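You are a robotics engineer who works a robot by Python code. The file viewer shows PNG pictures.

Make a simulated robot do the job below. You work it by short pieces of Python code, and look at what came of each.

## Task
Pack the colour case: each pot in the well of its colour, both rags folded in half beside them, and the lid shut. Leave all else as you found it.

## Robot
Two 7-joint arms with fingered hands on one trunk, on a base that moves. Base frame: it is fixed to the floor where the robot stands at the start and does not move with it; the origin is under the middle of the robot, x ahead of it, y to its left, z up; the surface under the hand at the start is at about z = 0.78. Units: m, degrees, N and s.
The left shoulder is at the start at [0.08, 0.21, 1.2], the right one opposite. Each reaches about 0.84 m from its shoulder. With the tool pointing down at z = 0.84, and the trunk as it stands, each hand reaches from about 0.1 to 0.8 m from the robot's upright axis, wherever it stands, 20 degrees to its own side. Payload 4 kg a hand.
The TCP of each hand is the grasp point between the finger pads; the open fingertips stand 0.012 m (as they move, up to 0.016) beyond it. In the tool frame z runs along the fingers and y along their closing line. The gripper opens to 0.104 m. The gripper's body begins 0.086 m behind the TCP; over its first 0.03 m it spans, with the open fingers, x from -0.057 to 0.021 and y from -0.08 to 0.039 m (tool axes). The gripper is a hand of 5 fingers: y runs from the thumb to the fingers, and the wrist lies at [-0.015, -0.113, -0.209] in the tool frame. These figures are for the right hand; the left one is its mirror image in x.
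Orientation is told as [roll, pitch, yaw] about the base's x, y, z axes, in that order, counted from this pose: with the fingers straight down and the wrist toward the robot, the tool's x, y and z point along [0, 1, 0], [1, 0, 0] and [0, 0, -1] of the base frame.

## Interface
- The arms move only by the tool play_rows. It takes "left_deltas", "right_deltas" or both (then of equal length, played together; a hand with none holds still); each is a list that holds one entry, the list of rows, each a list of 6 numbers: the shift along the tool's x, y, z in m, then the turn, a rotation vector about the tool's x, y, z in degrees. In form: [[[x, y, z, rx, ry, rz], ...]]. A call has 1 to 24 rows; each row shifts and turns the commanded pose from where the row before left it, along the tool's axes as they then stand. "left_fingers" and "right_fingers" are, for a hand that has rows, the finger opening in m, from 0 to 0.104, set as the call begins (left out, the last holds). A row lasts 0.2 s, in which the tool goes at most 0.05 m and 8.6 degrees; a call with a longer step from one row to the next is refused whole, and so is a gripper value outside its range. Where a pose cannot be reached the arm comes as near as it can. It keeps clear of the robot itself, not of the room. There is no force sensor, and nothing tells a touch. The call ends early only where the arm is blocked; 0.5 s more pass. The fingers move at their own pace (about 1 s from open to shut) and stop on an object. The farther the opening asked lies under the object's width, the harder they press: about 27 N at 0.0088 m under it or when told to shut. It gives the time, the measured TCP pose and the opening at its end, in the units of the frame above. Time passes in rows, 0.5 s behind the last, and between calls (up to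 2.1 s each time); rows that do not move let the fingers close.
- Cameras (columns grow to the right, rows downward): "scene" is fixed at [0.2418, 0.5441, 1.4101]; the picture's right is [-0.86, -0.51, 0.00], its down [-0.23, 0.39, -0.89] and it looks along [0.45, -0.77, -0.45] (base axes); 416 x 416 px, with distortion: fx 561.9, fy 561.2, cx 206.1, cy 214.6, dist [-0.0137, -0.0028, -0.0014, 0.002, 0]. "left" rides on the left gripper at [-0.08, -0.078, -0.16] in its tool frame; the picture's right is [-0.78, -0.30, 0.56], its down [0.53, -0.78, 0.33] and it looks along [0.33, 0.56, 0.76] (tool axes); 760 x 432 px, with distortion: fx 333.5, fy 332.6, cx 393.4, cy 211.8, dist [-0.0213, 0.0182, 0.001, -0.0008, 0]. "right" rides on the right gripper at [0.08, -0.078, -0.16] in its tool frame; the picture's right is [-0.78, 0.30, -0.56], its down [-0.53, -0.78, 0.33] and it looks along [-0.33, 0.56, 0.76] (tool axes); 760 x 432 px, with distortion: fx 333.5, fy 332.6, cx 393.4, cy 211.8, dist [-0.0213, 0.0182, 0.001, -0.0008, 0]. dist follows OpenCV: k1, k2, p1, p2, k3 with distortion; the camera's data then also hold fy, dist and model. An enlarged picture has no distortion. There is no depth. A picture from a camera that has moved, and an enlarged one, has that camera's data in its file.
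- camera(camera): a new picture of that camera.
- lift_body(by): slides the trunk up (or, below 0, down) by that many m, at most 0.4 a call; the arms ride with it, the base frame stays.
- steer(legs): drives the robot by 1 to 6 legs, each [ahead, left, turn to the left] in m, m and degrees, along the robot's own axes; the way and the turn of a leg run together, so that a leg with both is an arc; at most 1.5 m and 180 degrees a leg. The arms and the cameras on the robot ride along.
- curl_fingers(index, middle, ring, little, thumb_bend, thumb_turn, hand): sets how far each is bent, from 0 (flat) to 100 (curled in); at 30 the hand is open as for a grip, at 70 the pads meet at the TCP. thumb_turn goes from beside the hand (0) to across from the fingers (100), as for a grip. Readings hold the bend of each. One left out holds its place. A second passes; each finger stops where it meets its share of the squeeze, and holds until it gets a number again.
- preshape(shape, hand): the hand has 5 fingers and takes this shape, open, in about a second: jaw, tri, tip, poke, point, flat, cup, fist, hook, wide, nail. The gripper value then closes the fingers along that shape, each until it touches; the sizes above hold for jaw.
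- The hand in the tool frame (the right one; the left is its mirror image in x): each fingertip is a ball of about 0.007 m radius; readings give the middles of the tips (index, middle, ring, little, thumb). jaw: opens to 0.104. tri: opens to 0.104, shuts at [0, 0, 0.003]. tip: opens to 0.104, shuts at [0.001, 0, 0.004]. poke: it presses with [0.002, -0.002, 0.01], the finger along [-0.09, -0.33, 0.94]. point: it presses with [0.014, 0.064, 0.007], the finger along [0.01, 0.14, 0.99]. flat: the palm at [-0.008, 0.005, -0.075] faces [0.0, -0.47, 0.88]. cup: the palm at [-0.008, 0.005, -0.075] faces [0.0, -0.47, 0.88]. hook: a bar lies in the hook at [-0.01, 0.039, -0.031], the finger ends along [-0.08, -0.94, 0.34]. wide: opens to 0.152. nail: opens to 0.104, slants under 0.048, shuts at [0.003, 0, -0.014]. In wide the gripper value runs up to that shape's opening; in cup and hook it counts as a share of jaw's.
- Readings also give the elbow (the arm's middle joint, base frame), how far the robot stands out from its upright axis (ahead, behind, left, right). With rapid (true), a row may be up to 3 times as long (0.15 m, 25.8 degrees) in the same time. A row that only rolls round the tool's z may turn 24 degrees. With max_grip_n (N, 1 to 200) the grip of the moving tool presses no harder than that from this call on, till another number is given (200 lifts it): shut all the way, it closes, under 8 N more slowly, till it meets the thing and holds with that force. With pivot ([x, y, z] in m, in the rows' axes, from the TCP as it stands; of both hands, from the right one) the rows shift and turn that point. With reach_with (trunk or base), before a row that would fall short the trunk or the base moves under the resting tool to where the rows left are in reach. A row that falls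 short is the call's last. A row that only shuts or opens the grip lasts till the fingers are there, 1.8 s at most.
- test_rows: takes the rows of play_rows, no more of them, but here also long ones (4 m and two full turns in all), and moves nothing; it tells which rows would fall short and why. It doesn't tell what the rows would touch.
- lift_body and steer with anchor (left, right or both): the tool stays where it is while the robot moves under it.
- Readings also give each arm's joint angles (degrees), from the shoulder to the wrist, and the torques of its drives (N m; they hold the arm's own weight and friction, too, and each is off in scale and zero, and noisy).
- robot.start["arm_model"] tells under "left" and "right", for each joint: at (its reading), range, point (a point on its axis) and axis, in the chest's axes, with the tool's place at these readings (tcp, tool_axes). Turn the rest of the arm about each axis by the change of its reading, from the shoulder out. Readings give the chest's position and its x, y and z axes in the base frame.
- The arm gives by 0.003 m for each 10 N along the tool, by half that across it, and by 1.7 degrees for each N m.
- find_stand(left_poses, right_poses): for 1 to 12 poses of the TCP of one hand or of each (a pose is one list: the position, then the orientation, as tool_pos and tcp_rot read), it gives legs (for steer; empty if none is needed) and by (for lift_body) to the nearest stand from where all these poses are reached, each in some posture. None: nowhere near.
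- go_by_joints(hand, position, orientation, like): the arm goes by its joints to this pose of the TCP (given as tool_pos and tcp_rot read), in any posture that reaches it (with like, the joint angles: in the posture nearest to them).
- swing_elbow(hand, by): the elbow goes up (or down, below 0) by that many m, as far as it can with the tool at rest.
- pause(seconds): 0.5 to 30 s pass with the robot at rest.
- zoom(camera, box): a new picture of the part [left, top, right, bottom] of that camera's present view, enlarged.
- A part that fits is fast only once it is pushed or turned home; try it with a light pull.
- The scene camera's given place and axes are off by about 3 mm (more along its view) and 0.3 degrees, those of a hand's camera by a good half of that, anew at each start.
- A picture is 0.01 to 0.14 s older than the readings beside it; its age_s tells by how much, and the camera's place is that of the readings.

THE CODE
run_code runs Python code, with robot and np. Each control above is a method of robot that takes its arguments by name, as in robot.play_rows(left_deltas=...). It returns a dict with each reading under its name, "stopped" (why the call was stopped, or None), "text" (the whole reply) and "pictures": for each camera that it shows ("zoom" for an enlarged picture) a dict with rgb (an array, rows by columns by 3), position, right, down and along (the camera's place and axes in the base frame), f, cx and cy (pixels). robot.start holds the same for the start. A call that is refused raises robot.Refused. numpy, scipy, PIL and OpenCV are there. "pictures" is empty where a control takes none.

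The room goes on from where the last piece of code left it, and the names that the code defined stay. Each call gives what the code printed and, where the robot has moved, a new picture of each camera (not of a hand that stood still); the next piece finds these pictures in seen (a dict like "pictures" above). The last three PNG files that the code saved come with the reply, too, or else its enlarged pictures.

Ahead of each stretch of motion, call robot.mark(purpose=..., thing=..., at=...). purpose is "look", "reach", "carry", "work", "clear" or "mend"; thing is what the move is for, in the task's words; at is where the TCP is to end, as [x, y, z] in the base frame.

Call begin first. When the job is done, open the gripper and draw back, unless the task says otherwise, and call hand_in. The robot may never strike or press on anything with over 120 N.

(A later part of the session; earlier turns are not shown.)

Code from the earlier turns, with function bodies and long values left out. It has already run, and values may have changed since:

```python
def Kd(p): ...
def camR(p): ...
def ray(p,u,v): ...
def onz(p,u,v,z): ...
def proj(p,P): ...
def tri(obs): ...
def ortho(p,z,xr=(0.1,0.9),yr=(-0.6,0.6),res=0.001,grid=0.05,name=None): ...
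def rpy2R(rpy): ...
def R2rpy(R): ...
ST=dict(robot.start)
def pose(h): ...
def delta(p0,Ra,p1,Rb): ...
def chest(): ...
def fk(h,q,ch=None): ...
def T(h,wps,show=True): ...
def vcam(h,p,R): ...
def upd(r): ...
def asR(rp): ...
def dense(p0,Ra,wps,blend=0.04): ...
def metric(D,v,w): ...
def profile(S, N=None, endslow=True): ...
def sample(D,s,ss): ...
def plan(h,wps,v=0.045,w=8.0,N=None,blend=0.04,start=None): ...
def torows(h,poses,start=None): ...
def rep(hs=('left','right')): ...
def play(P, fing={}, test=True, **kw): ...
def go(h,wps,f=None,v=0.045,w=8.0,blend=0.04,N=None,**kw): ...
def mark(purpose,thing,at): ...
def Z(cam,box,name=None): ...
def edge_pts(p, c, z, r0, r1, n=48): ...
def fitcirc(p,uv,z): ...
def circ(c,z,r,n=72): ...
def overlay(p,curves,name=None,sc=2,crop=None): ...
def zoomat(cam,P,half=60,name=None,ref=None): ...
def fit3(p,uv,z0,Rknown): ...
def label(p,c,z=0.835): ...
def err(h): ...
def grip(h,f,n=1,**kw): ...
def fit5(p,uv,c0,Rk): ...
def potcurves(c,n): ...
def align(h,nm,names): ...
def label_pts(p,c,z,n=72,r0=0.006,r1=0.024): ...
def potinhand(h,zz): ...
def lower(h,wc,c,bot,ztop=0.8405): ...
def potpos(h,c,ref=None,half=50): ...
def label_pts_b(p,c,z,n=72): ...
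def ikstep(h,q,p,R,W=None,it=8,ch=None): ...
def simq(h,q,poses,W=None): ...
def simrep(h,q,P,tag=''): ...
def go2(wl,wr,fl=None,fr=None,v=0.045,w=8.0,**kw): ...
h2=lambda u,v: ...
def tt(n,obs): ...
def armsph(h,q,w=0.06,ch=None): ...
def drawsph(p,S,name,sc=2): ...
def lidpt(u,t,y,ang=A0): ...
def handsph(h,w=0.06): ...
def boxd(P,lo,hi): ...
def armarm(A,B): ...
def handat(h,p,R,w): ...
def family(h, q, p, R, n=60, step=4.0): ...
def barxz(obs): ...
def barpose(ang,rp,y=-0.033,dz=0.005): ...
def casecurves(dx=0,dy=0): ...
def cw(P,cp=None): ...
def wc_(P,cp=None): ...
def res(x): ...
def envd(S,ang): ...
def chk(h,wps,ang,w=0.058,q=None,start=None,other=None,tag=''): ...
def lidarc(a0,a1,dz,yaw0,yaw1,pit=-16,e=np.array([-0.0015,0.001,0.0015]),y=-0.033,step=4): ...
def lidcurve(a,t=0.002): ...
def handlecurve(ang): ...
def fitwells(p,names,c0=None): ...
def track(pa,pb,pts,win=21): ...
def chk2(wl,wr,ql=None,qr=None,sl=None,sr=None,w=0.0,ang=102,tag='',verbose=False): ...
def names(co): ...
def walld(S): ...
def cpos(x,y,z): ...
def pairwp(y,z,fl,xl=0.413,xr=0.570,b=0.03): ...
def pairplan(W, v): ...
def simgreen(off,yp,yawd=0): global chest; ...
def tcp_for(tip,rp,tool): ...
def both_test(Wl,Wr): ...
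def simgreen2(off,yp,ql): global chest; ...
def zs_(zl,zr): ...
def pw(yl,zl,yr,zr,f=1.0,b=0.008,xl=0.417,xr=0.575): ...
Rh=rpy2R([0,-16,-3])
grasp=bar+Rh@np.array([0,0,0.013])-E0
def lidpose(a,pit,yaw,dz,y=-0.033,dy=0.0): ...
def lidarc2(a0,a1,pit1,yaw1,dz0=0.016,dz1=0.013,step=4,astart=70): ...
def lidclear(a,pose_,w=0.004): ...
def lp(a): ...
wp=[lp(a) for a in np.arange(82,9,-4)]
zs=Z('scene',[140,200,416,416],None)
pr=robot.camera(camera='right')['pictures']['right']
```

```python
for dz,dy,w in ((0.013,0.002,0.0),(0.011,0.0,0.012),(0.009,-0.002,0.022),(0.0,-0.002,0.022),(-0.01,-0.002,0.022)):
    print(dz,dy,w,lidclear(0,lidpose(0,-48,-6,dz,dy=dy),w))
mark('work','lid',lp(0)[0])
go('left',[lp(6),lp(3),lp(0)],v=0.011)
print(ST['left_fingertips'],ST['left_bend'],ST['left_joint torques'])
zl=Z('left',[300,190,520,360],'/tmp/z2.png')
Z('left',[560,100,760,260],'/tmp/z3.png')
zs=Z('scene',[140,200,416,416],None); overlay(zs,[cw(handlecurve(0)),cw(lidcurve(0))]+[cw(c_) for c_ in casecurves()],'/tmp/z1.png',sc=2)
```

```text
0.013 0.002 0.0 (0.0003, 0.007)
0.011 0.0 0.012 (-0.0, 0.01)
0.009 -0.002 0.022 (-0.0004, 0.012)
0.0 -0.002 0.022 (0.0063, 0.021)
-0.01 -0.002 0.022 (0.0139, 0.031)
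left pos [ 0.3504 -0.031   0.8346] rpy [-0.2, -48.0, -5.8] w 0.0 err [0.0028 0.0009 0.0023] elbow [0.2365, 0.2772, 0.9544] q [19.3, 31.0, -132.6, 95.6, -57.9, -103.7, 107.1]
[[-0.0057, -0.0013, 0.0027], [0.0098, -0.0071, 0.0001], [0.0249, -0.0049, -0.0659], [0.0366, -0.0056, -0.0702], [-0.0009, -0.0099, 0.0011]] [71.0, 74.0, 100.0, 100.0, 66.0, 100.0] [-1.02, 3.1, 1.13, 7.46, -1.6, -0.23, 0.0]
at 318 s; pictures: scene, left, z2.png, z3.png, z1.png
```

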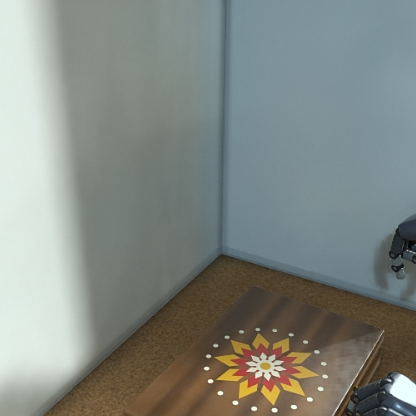

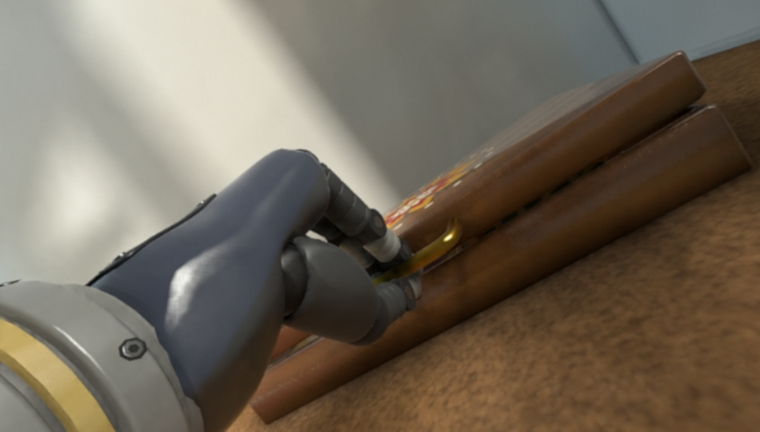

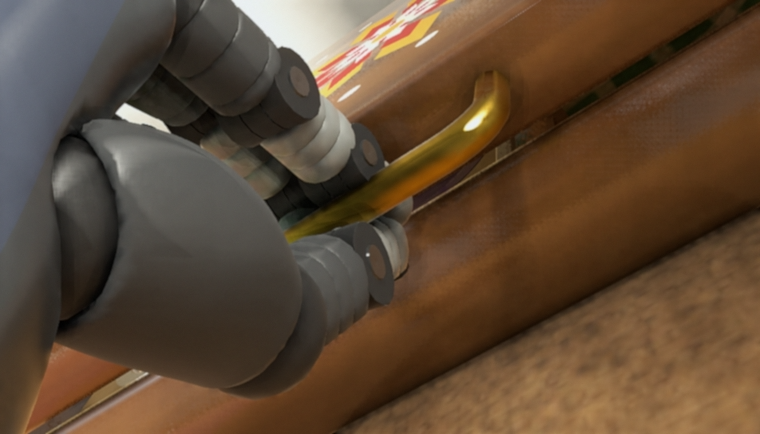

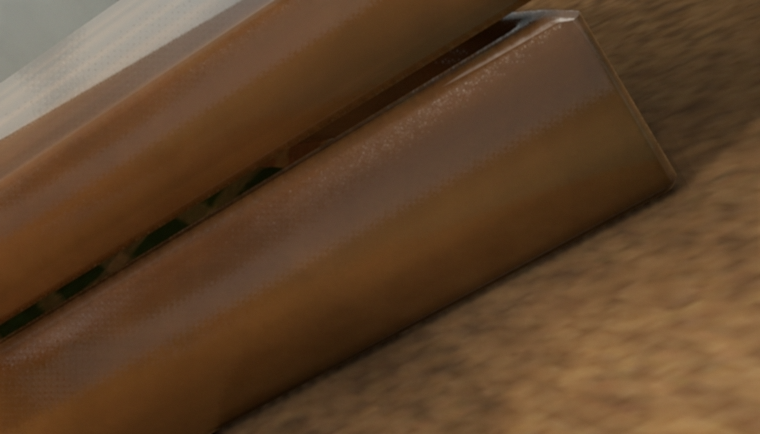

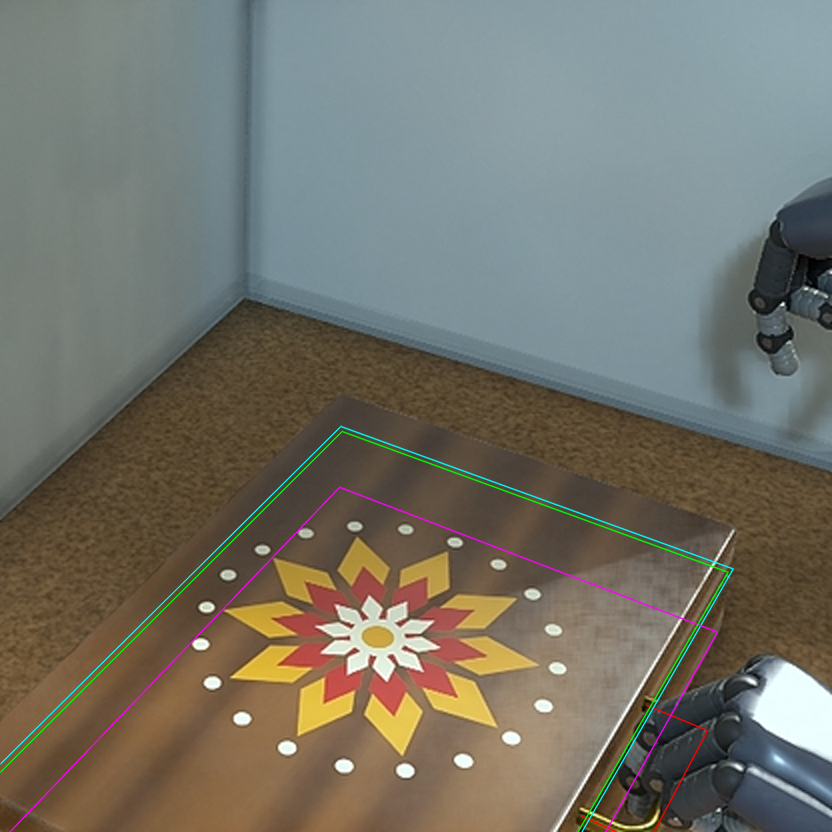

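```python
mark('work','lid',lidpose(-1.2,-48,-6,0.012,dy=0.002)[0])
P=[lidpose(a,-48,-6,dz,dy=0.002) for a,dz in ((-0.6,0.0125),(-1.2,0.012),(-1.2,0.0115))]
play({'left':P}); rep(['left'])
Z('left',[560,100,760,260],'/tmp/z3.png'); Z('left',[300,190,520,360],'/tmp/z2.png')
mark('clear','lid handle',lidpose(-1.2,-48,-6,-0.03,dy=0.0)[0])
P=[lidpose(-1.2,-48,-6,dz,dy=dy) for dz,dy in ((0.011,0.001),(0.010,0.0),(0.009,-0.001),(0.007,-0.001),(0.003,-0.001),(-0.005,-0.001),(-0.017,0.0),(-0.03,0.0))]
play({'left':P},{'left':0.026}); rep(['left']); print(ST['left_fingertips'])
Z('left',[230,30,760,432],'/tmp/z1.png')
```

```text
left pos [ 0.3488 -0.0334  0.8304] rpy [-0.2, -48.0, -5.7] w 0.0 err [ 0.0026 -0.0017  0.0027] elbow [0.2343, 0.2775, 0.9471] q [19.2, 30.7, -132.8, 94.8, -58.0, -103.5, 107.8]
left pos [ 0.3143 -0.029   0.8551] rpy [-0.2, -48.0, -5.8] w 0.0265 err [ 0.0001 -0.0006  0.0011] elbow [0.2286, 0.2723, 0.9504] q [18.2, 29.3, -135.5, 100.7, -60.3, -110.1, 103.2]
[[-0.0082, 0.0194, 0.0038], [0.009, 0.0198, 0.0037], [0.0249, -0.0073, -0.0554], [0.0359, -0.0088, -0.062], [0.0, -0.0208, 0.0026]]
at 321 s; pictures: scene, left, z3.png, z2.png, z1.png
```

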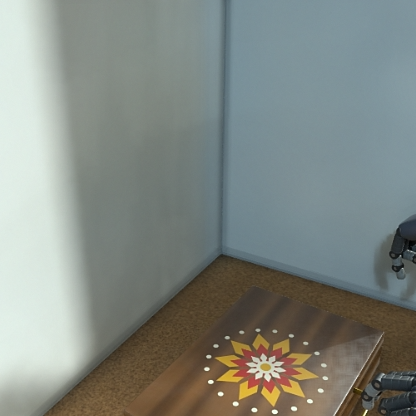

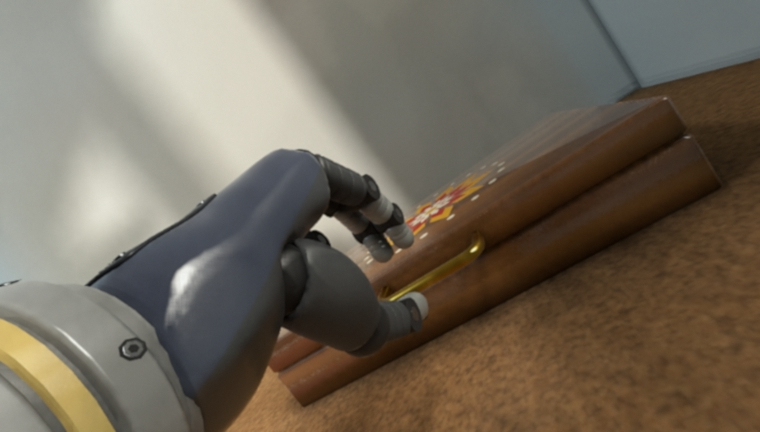

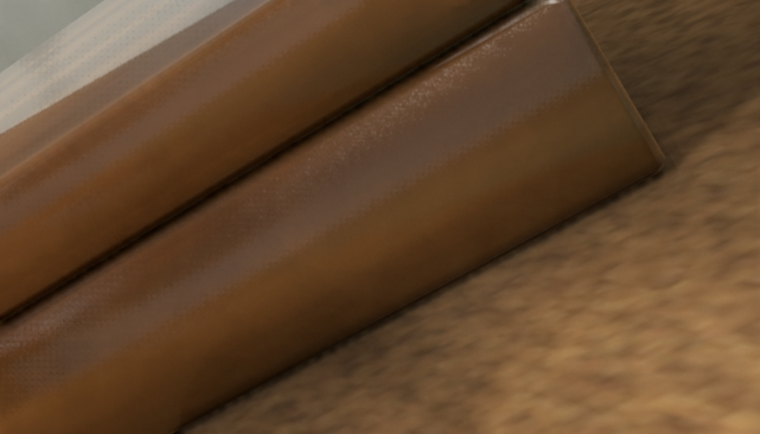

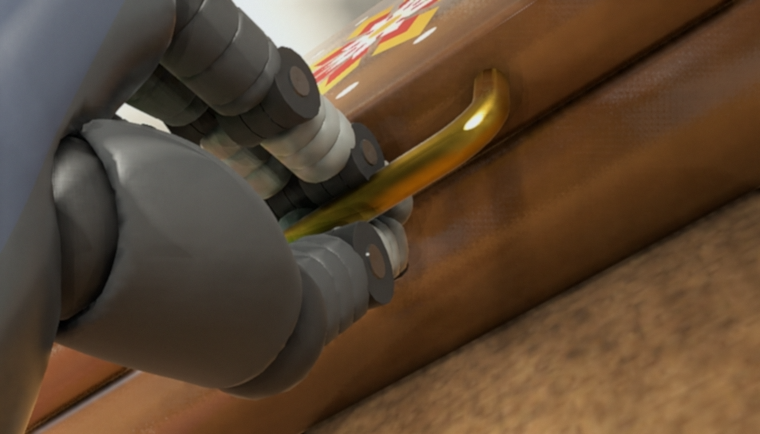

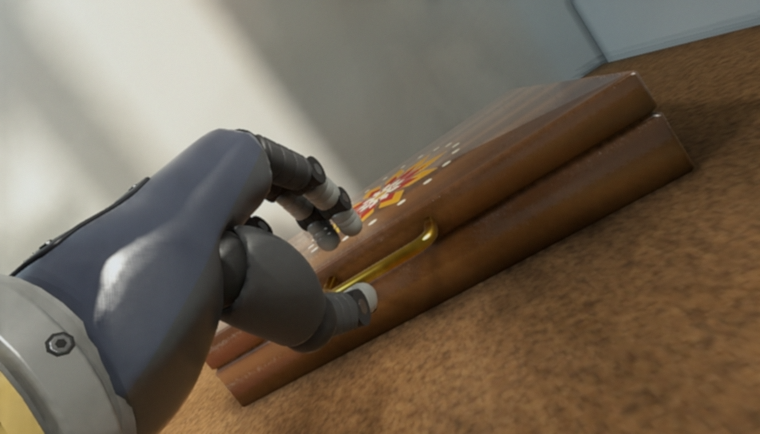

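```python
wl=[((0.295,-0.02,0.90),(0,-38,-12),0.03),((0.29,0.14,0.97),(0,-12,-50))]
wr=[((0.335,-0.285,0.95),(0,0,-12))]
chk2(wl,wr,w=0.06,ang=0,tag='clear')
mark('clear','colour case',wl[-1][0])
go2(wl,wr,fl=0.06,fr=0.06)
Z('right',[0,0,400,300],'/tmp/z1.png')
Z('scene',[120,260,416,416],'/tmp/z2.png')
```

```text
clear qL [  78.  122. -129.  144.  -52.   -9.  138.] qR [  31.    4.   -7.  141.    8. -109.   -7.] elb [0.11 0.45 1.37] [ 0.08 -0.22  0.9 ] 
    {'L': {'back': 0.35, 'right': 0.278, 'table': 0.041, 'case': 0.058, 'lid': 0.03}, 'R': {'back': 0.347, 'right': 0.035, 'table': 0.052, 'case': 0.109, 'lid': 0.089}} arms 0.033 miss [np.float64(0.079), np.float64(0.0)]
NOT RUN: left hand would fall short: row 5, 6, 7, 8, 9 (row 5: joint 3 at its end (1 is at the shoulder); short by 0.029 m and 8.0 degrees; the last pose is in reach with the trunk moved by 0.05 m; with reach_with the robot looks for a place from which the rows are in reach)
left fingertips at the last pose, as now bent (base frame): [[0.297, 0.118, 0.971], [0.31, 0.129, 0.971], [0.297, 0.169, 1.023], [0.304, 0.178, 1.029], [0.277, 0.154, 0.963]]
right fingertips at the last pose, as now bent (base frame): [[0.355, -0.289, 0.945], [0.329, -0.293, 0.996], [0.323, -0.308, 1.004], [0.32, -0.319, 1.011], [0.315, -0.281, 0.946]]
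Traceback (most recent call last):
  File "code189", line 6, in <module>
    go2(wl,wr,fl=0.06,fr=0.06)
    ~~~^^^^^^^^^^^^^^^^^^^^^^^
  File "code30", line 8, in go2
    r=play({'left':Pl,'right':Pr},f,**kw); rep(); return r
  File "code6", line 74, in play
    if 'every row is in reach' not in t: print('NOT RUN:',t); raise RuntimeError('reach')
                                                              ^^^^^^^^^^^^^^^^^^^^^^^^^^^
RuntimeError: reach
at 321 s; pictures: scene
```

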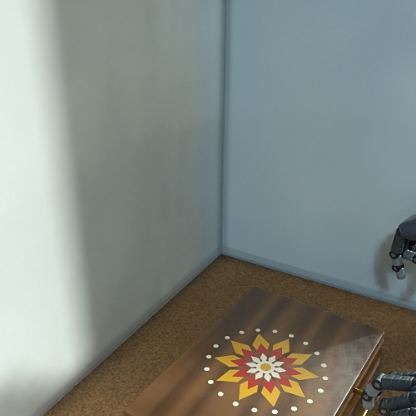

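```python
for wl in ([((0.31,-0.025,0.91),(0,-38,-12),0.03),((0.33,0.02,1.0),(0,-15,-35))],[((0.315,-0.03,0.91),(0,-38,-12),0.03),((0.35,-0.01,1.0),(0,-20,-35))]):
    chk2(wl,wr,w=0.06,ang=0,tag='clear')
    N=max(len(plan('left',wl)),len(plan('right',wr)))
    t=robot.test_rows(left_deltas=[torows('left',plan('left',wl,N=N))],right_deltas=[torows('right',plan('right',wr,N=N))])['text']; print(t[:200])
    if 'every row is in reach' in t:
        mark('clear','colour case',wl[-1][0])
        go2(wl,wr,fl=0.06,fr=0.06)
        Z('right',[0,0,400,300],'/tmp/z1.png'); Z('scene',[120,260,416,416],'/tmp/z2.png')
        break
```

```text
clear qL [ 42.  63. -93. 143.  25. -83.  58.] qR [  31.    4.   -7.  141.    8. -109.   -7.] elb [0.27 0.4  1.06] [ 0.08 -0.22  0.9 ] 
    {'L': {'back': 0.368, 'right': 0.277, 'table': 0.043, 'case': 0.059, 'lid': 0.03}, 'R': {'back': 0.347, 'right': 0.035, 'table': 0.052, 'case': 0.109, 'lid': 0.089}} arms 0.034 miss [np.float64(0.0), np.float64(0.0)]
every row is in reach
left fingertips at the last pose, as now bent (base frame): [[0.343, 0.001, 1.002], [0.352, 0.015, 1.002], [0.327, 0.052, 1.052], [0.331, 0.062, 1.058], [0.314, 0.03, 0.992]]
rig
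left pos [0.3293 0.0182 1.0017] rpy [0.0, -15.3, -34.6] w 0.0582 err [-0.0007 -0.0018  0.0017] elbow [0.2653, 0.3861, 1.0455] q [39.8, 58.3, -91.5, 143.7, 22.7, -87.1, 55.9]
right pos [ 0.3342 -0.284   0.949 ] rpy [0.0, 0.3, -12.0] w 0.0593 err [-0.0008  0.001  -0.001 ] elbow [0.0778, -0.2104, 0.9025] q [31.2, 3.8, -6.2, 141.7, 8.7, -109.1, -7.5]
at 323 s; pictures: scene, right, left, z1.png, z2.png
```

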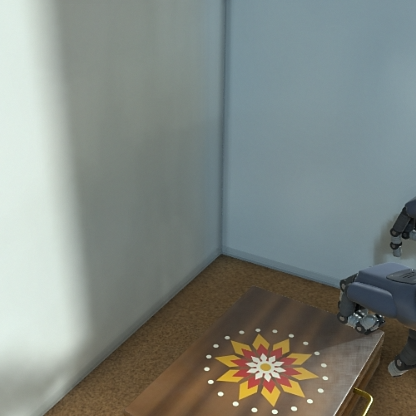

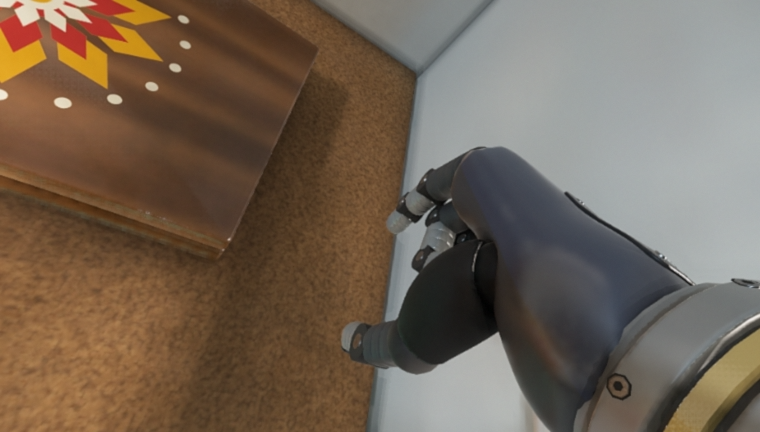

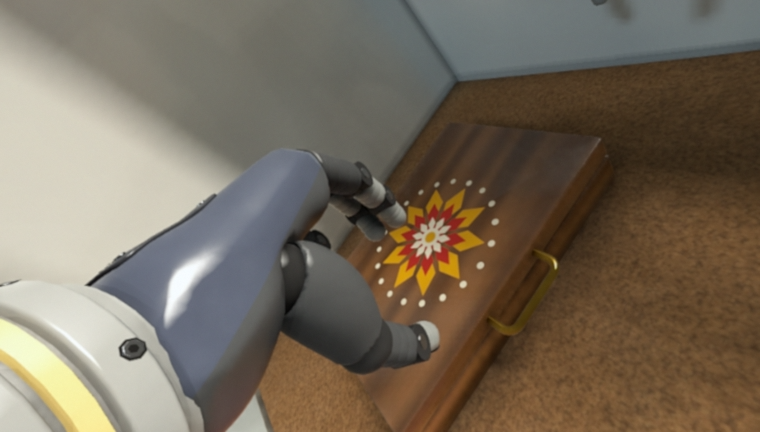

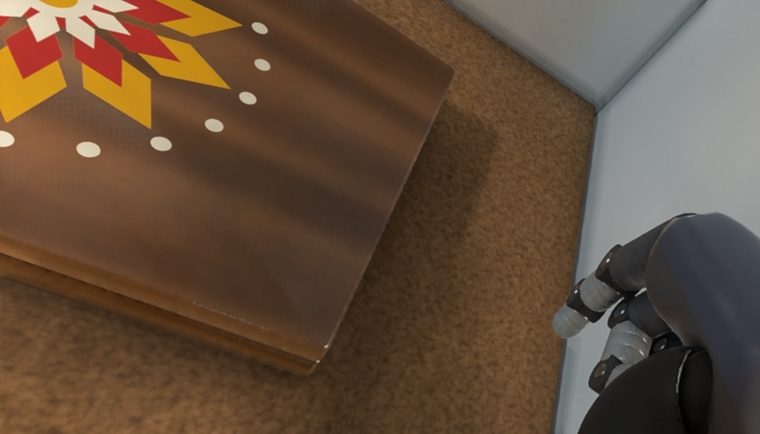

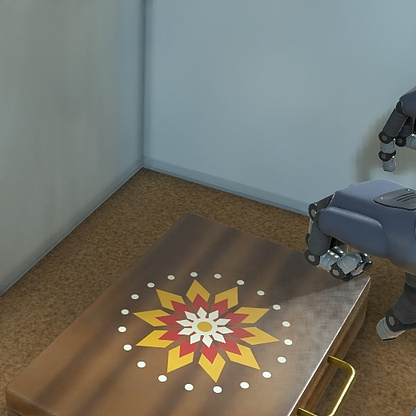

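Request:
hand_in()

```text
Handed in.
```

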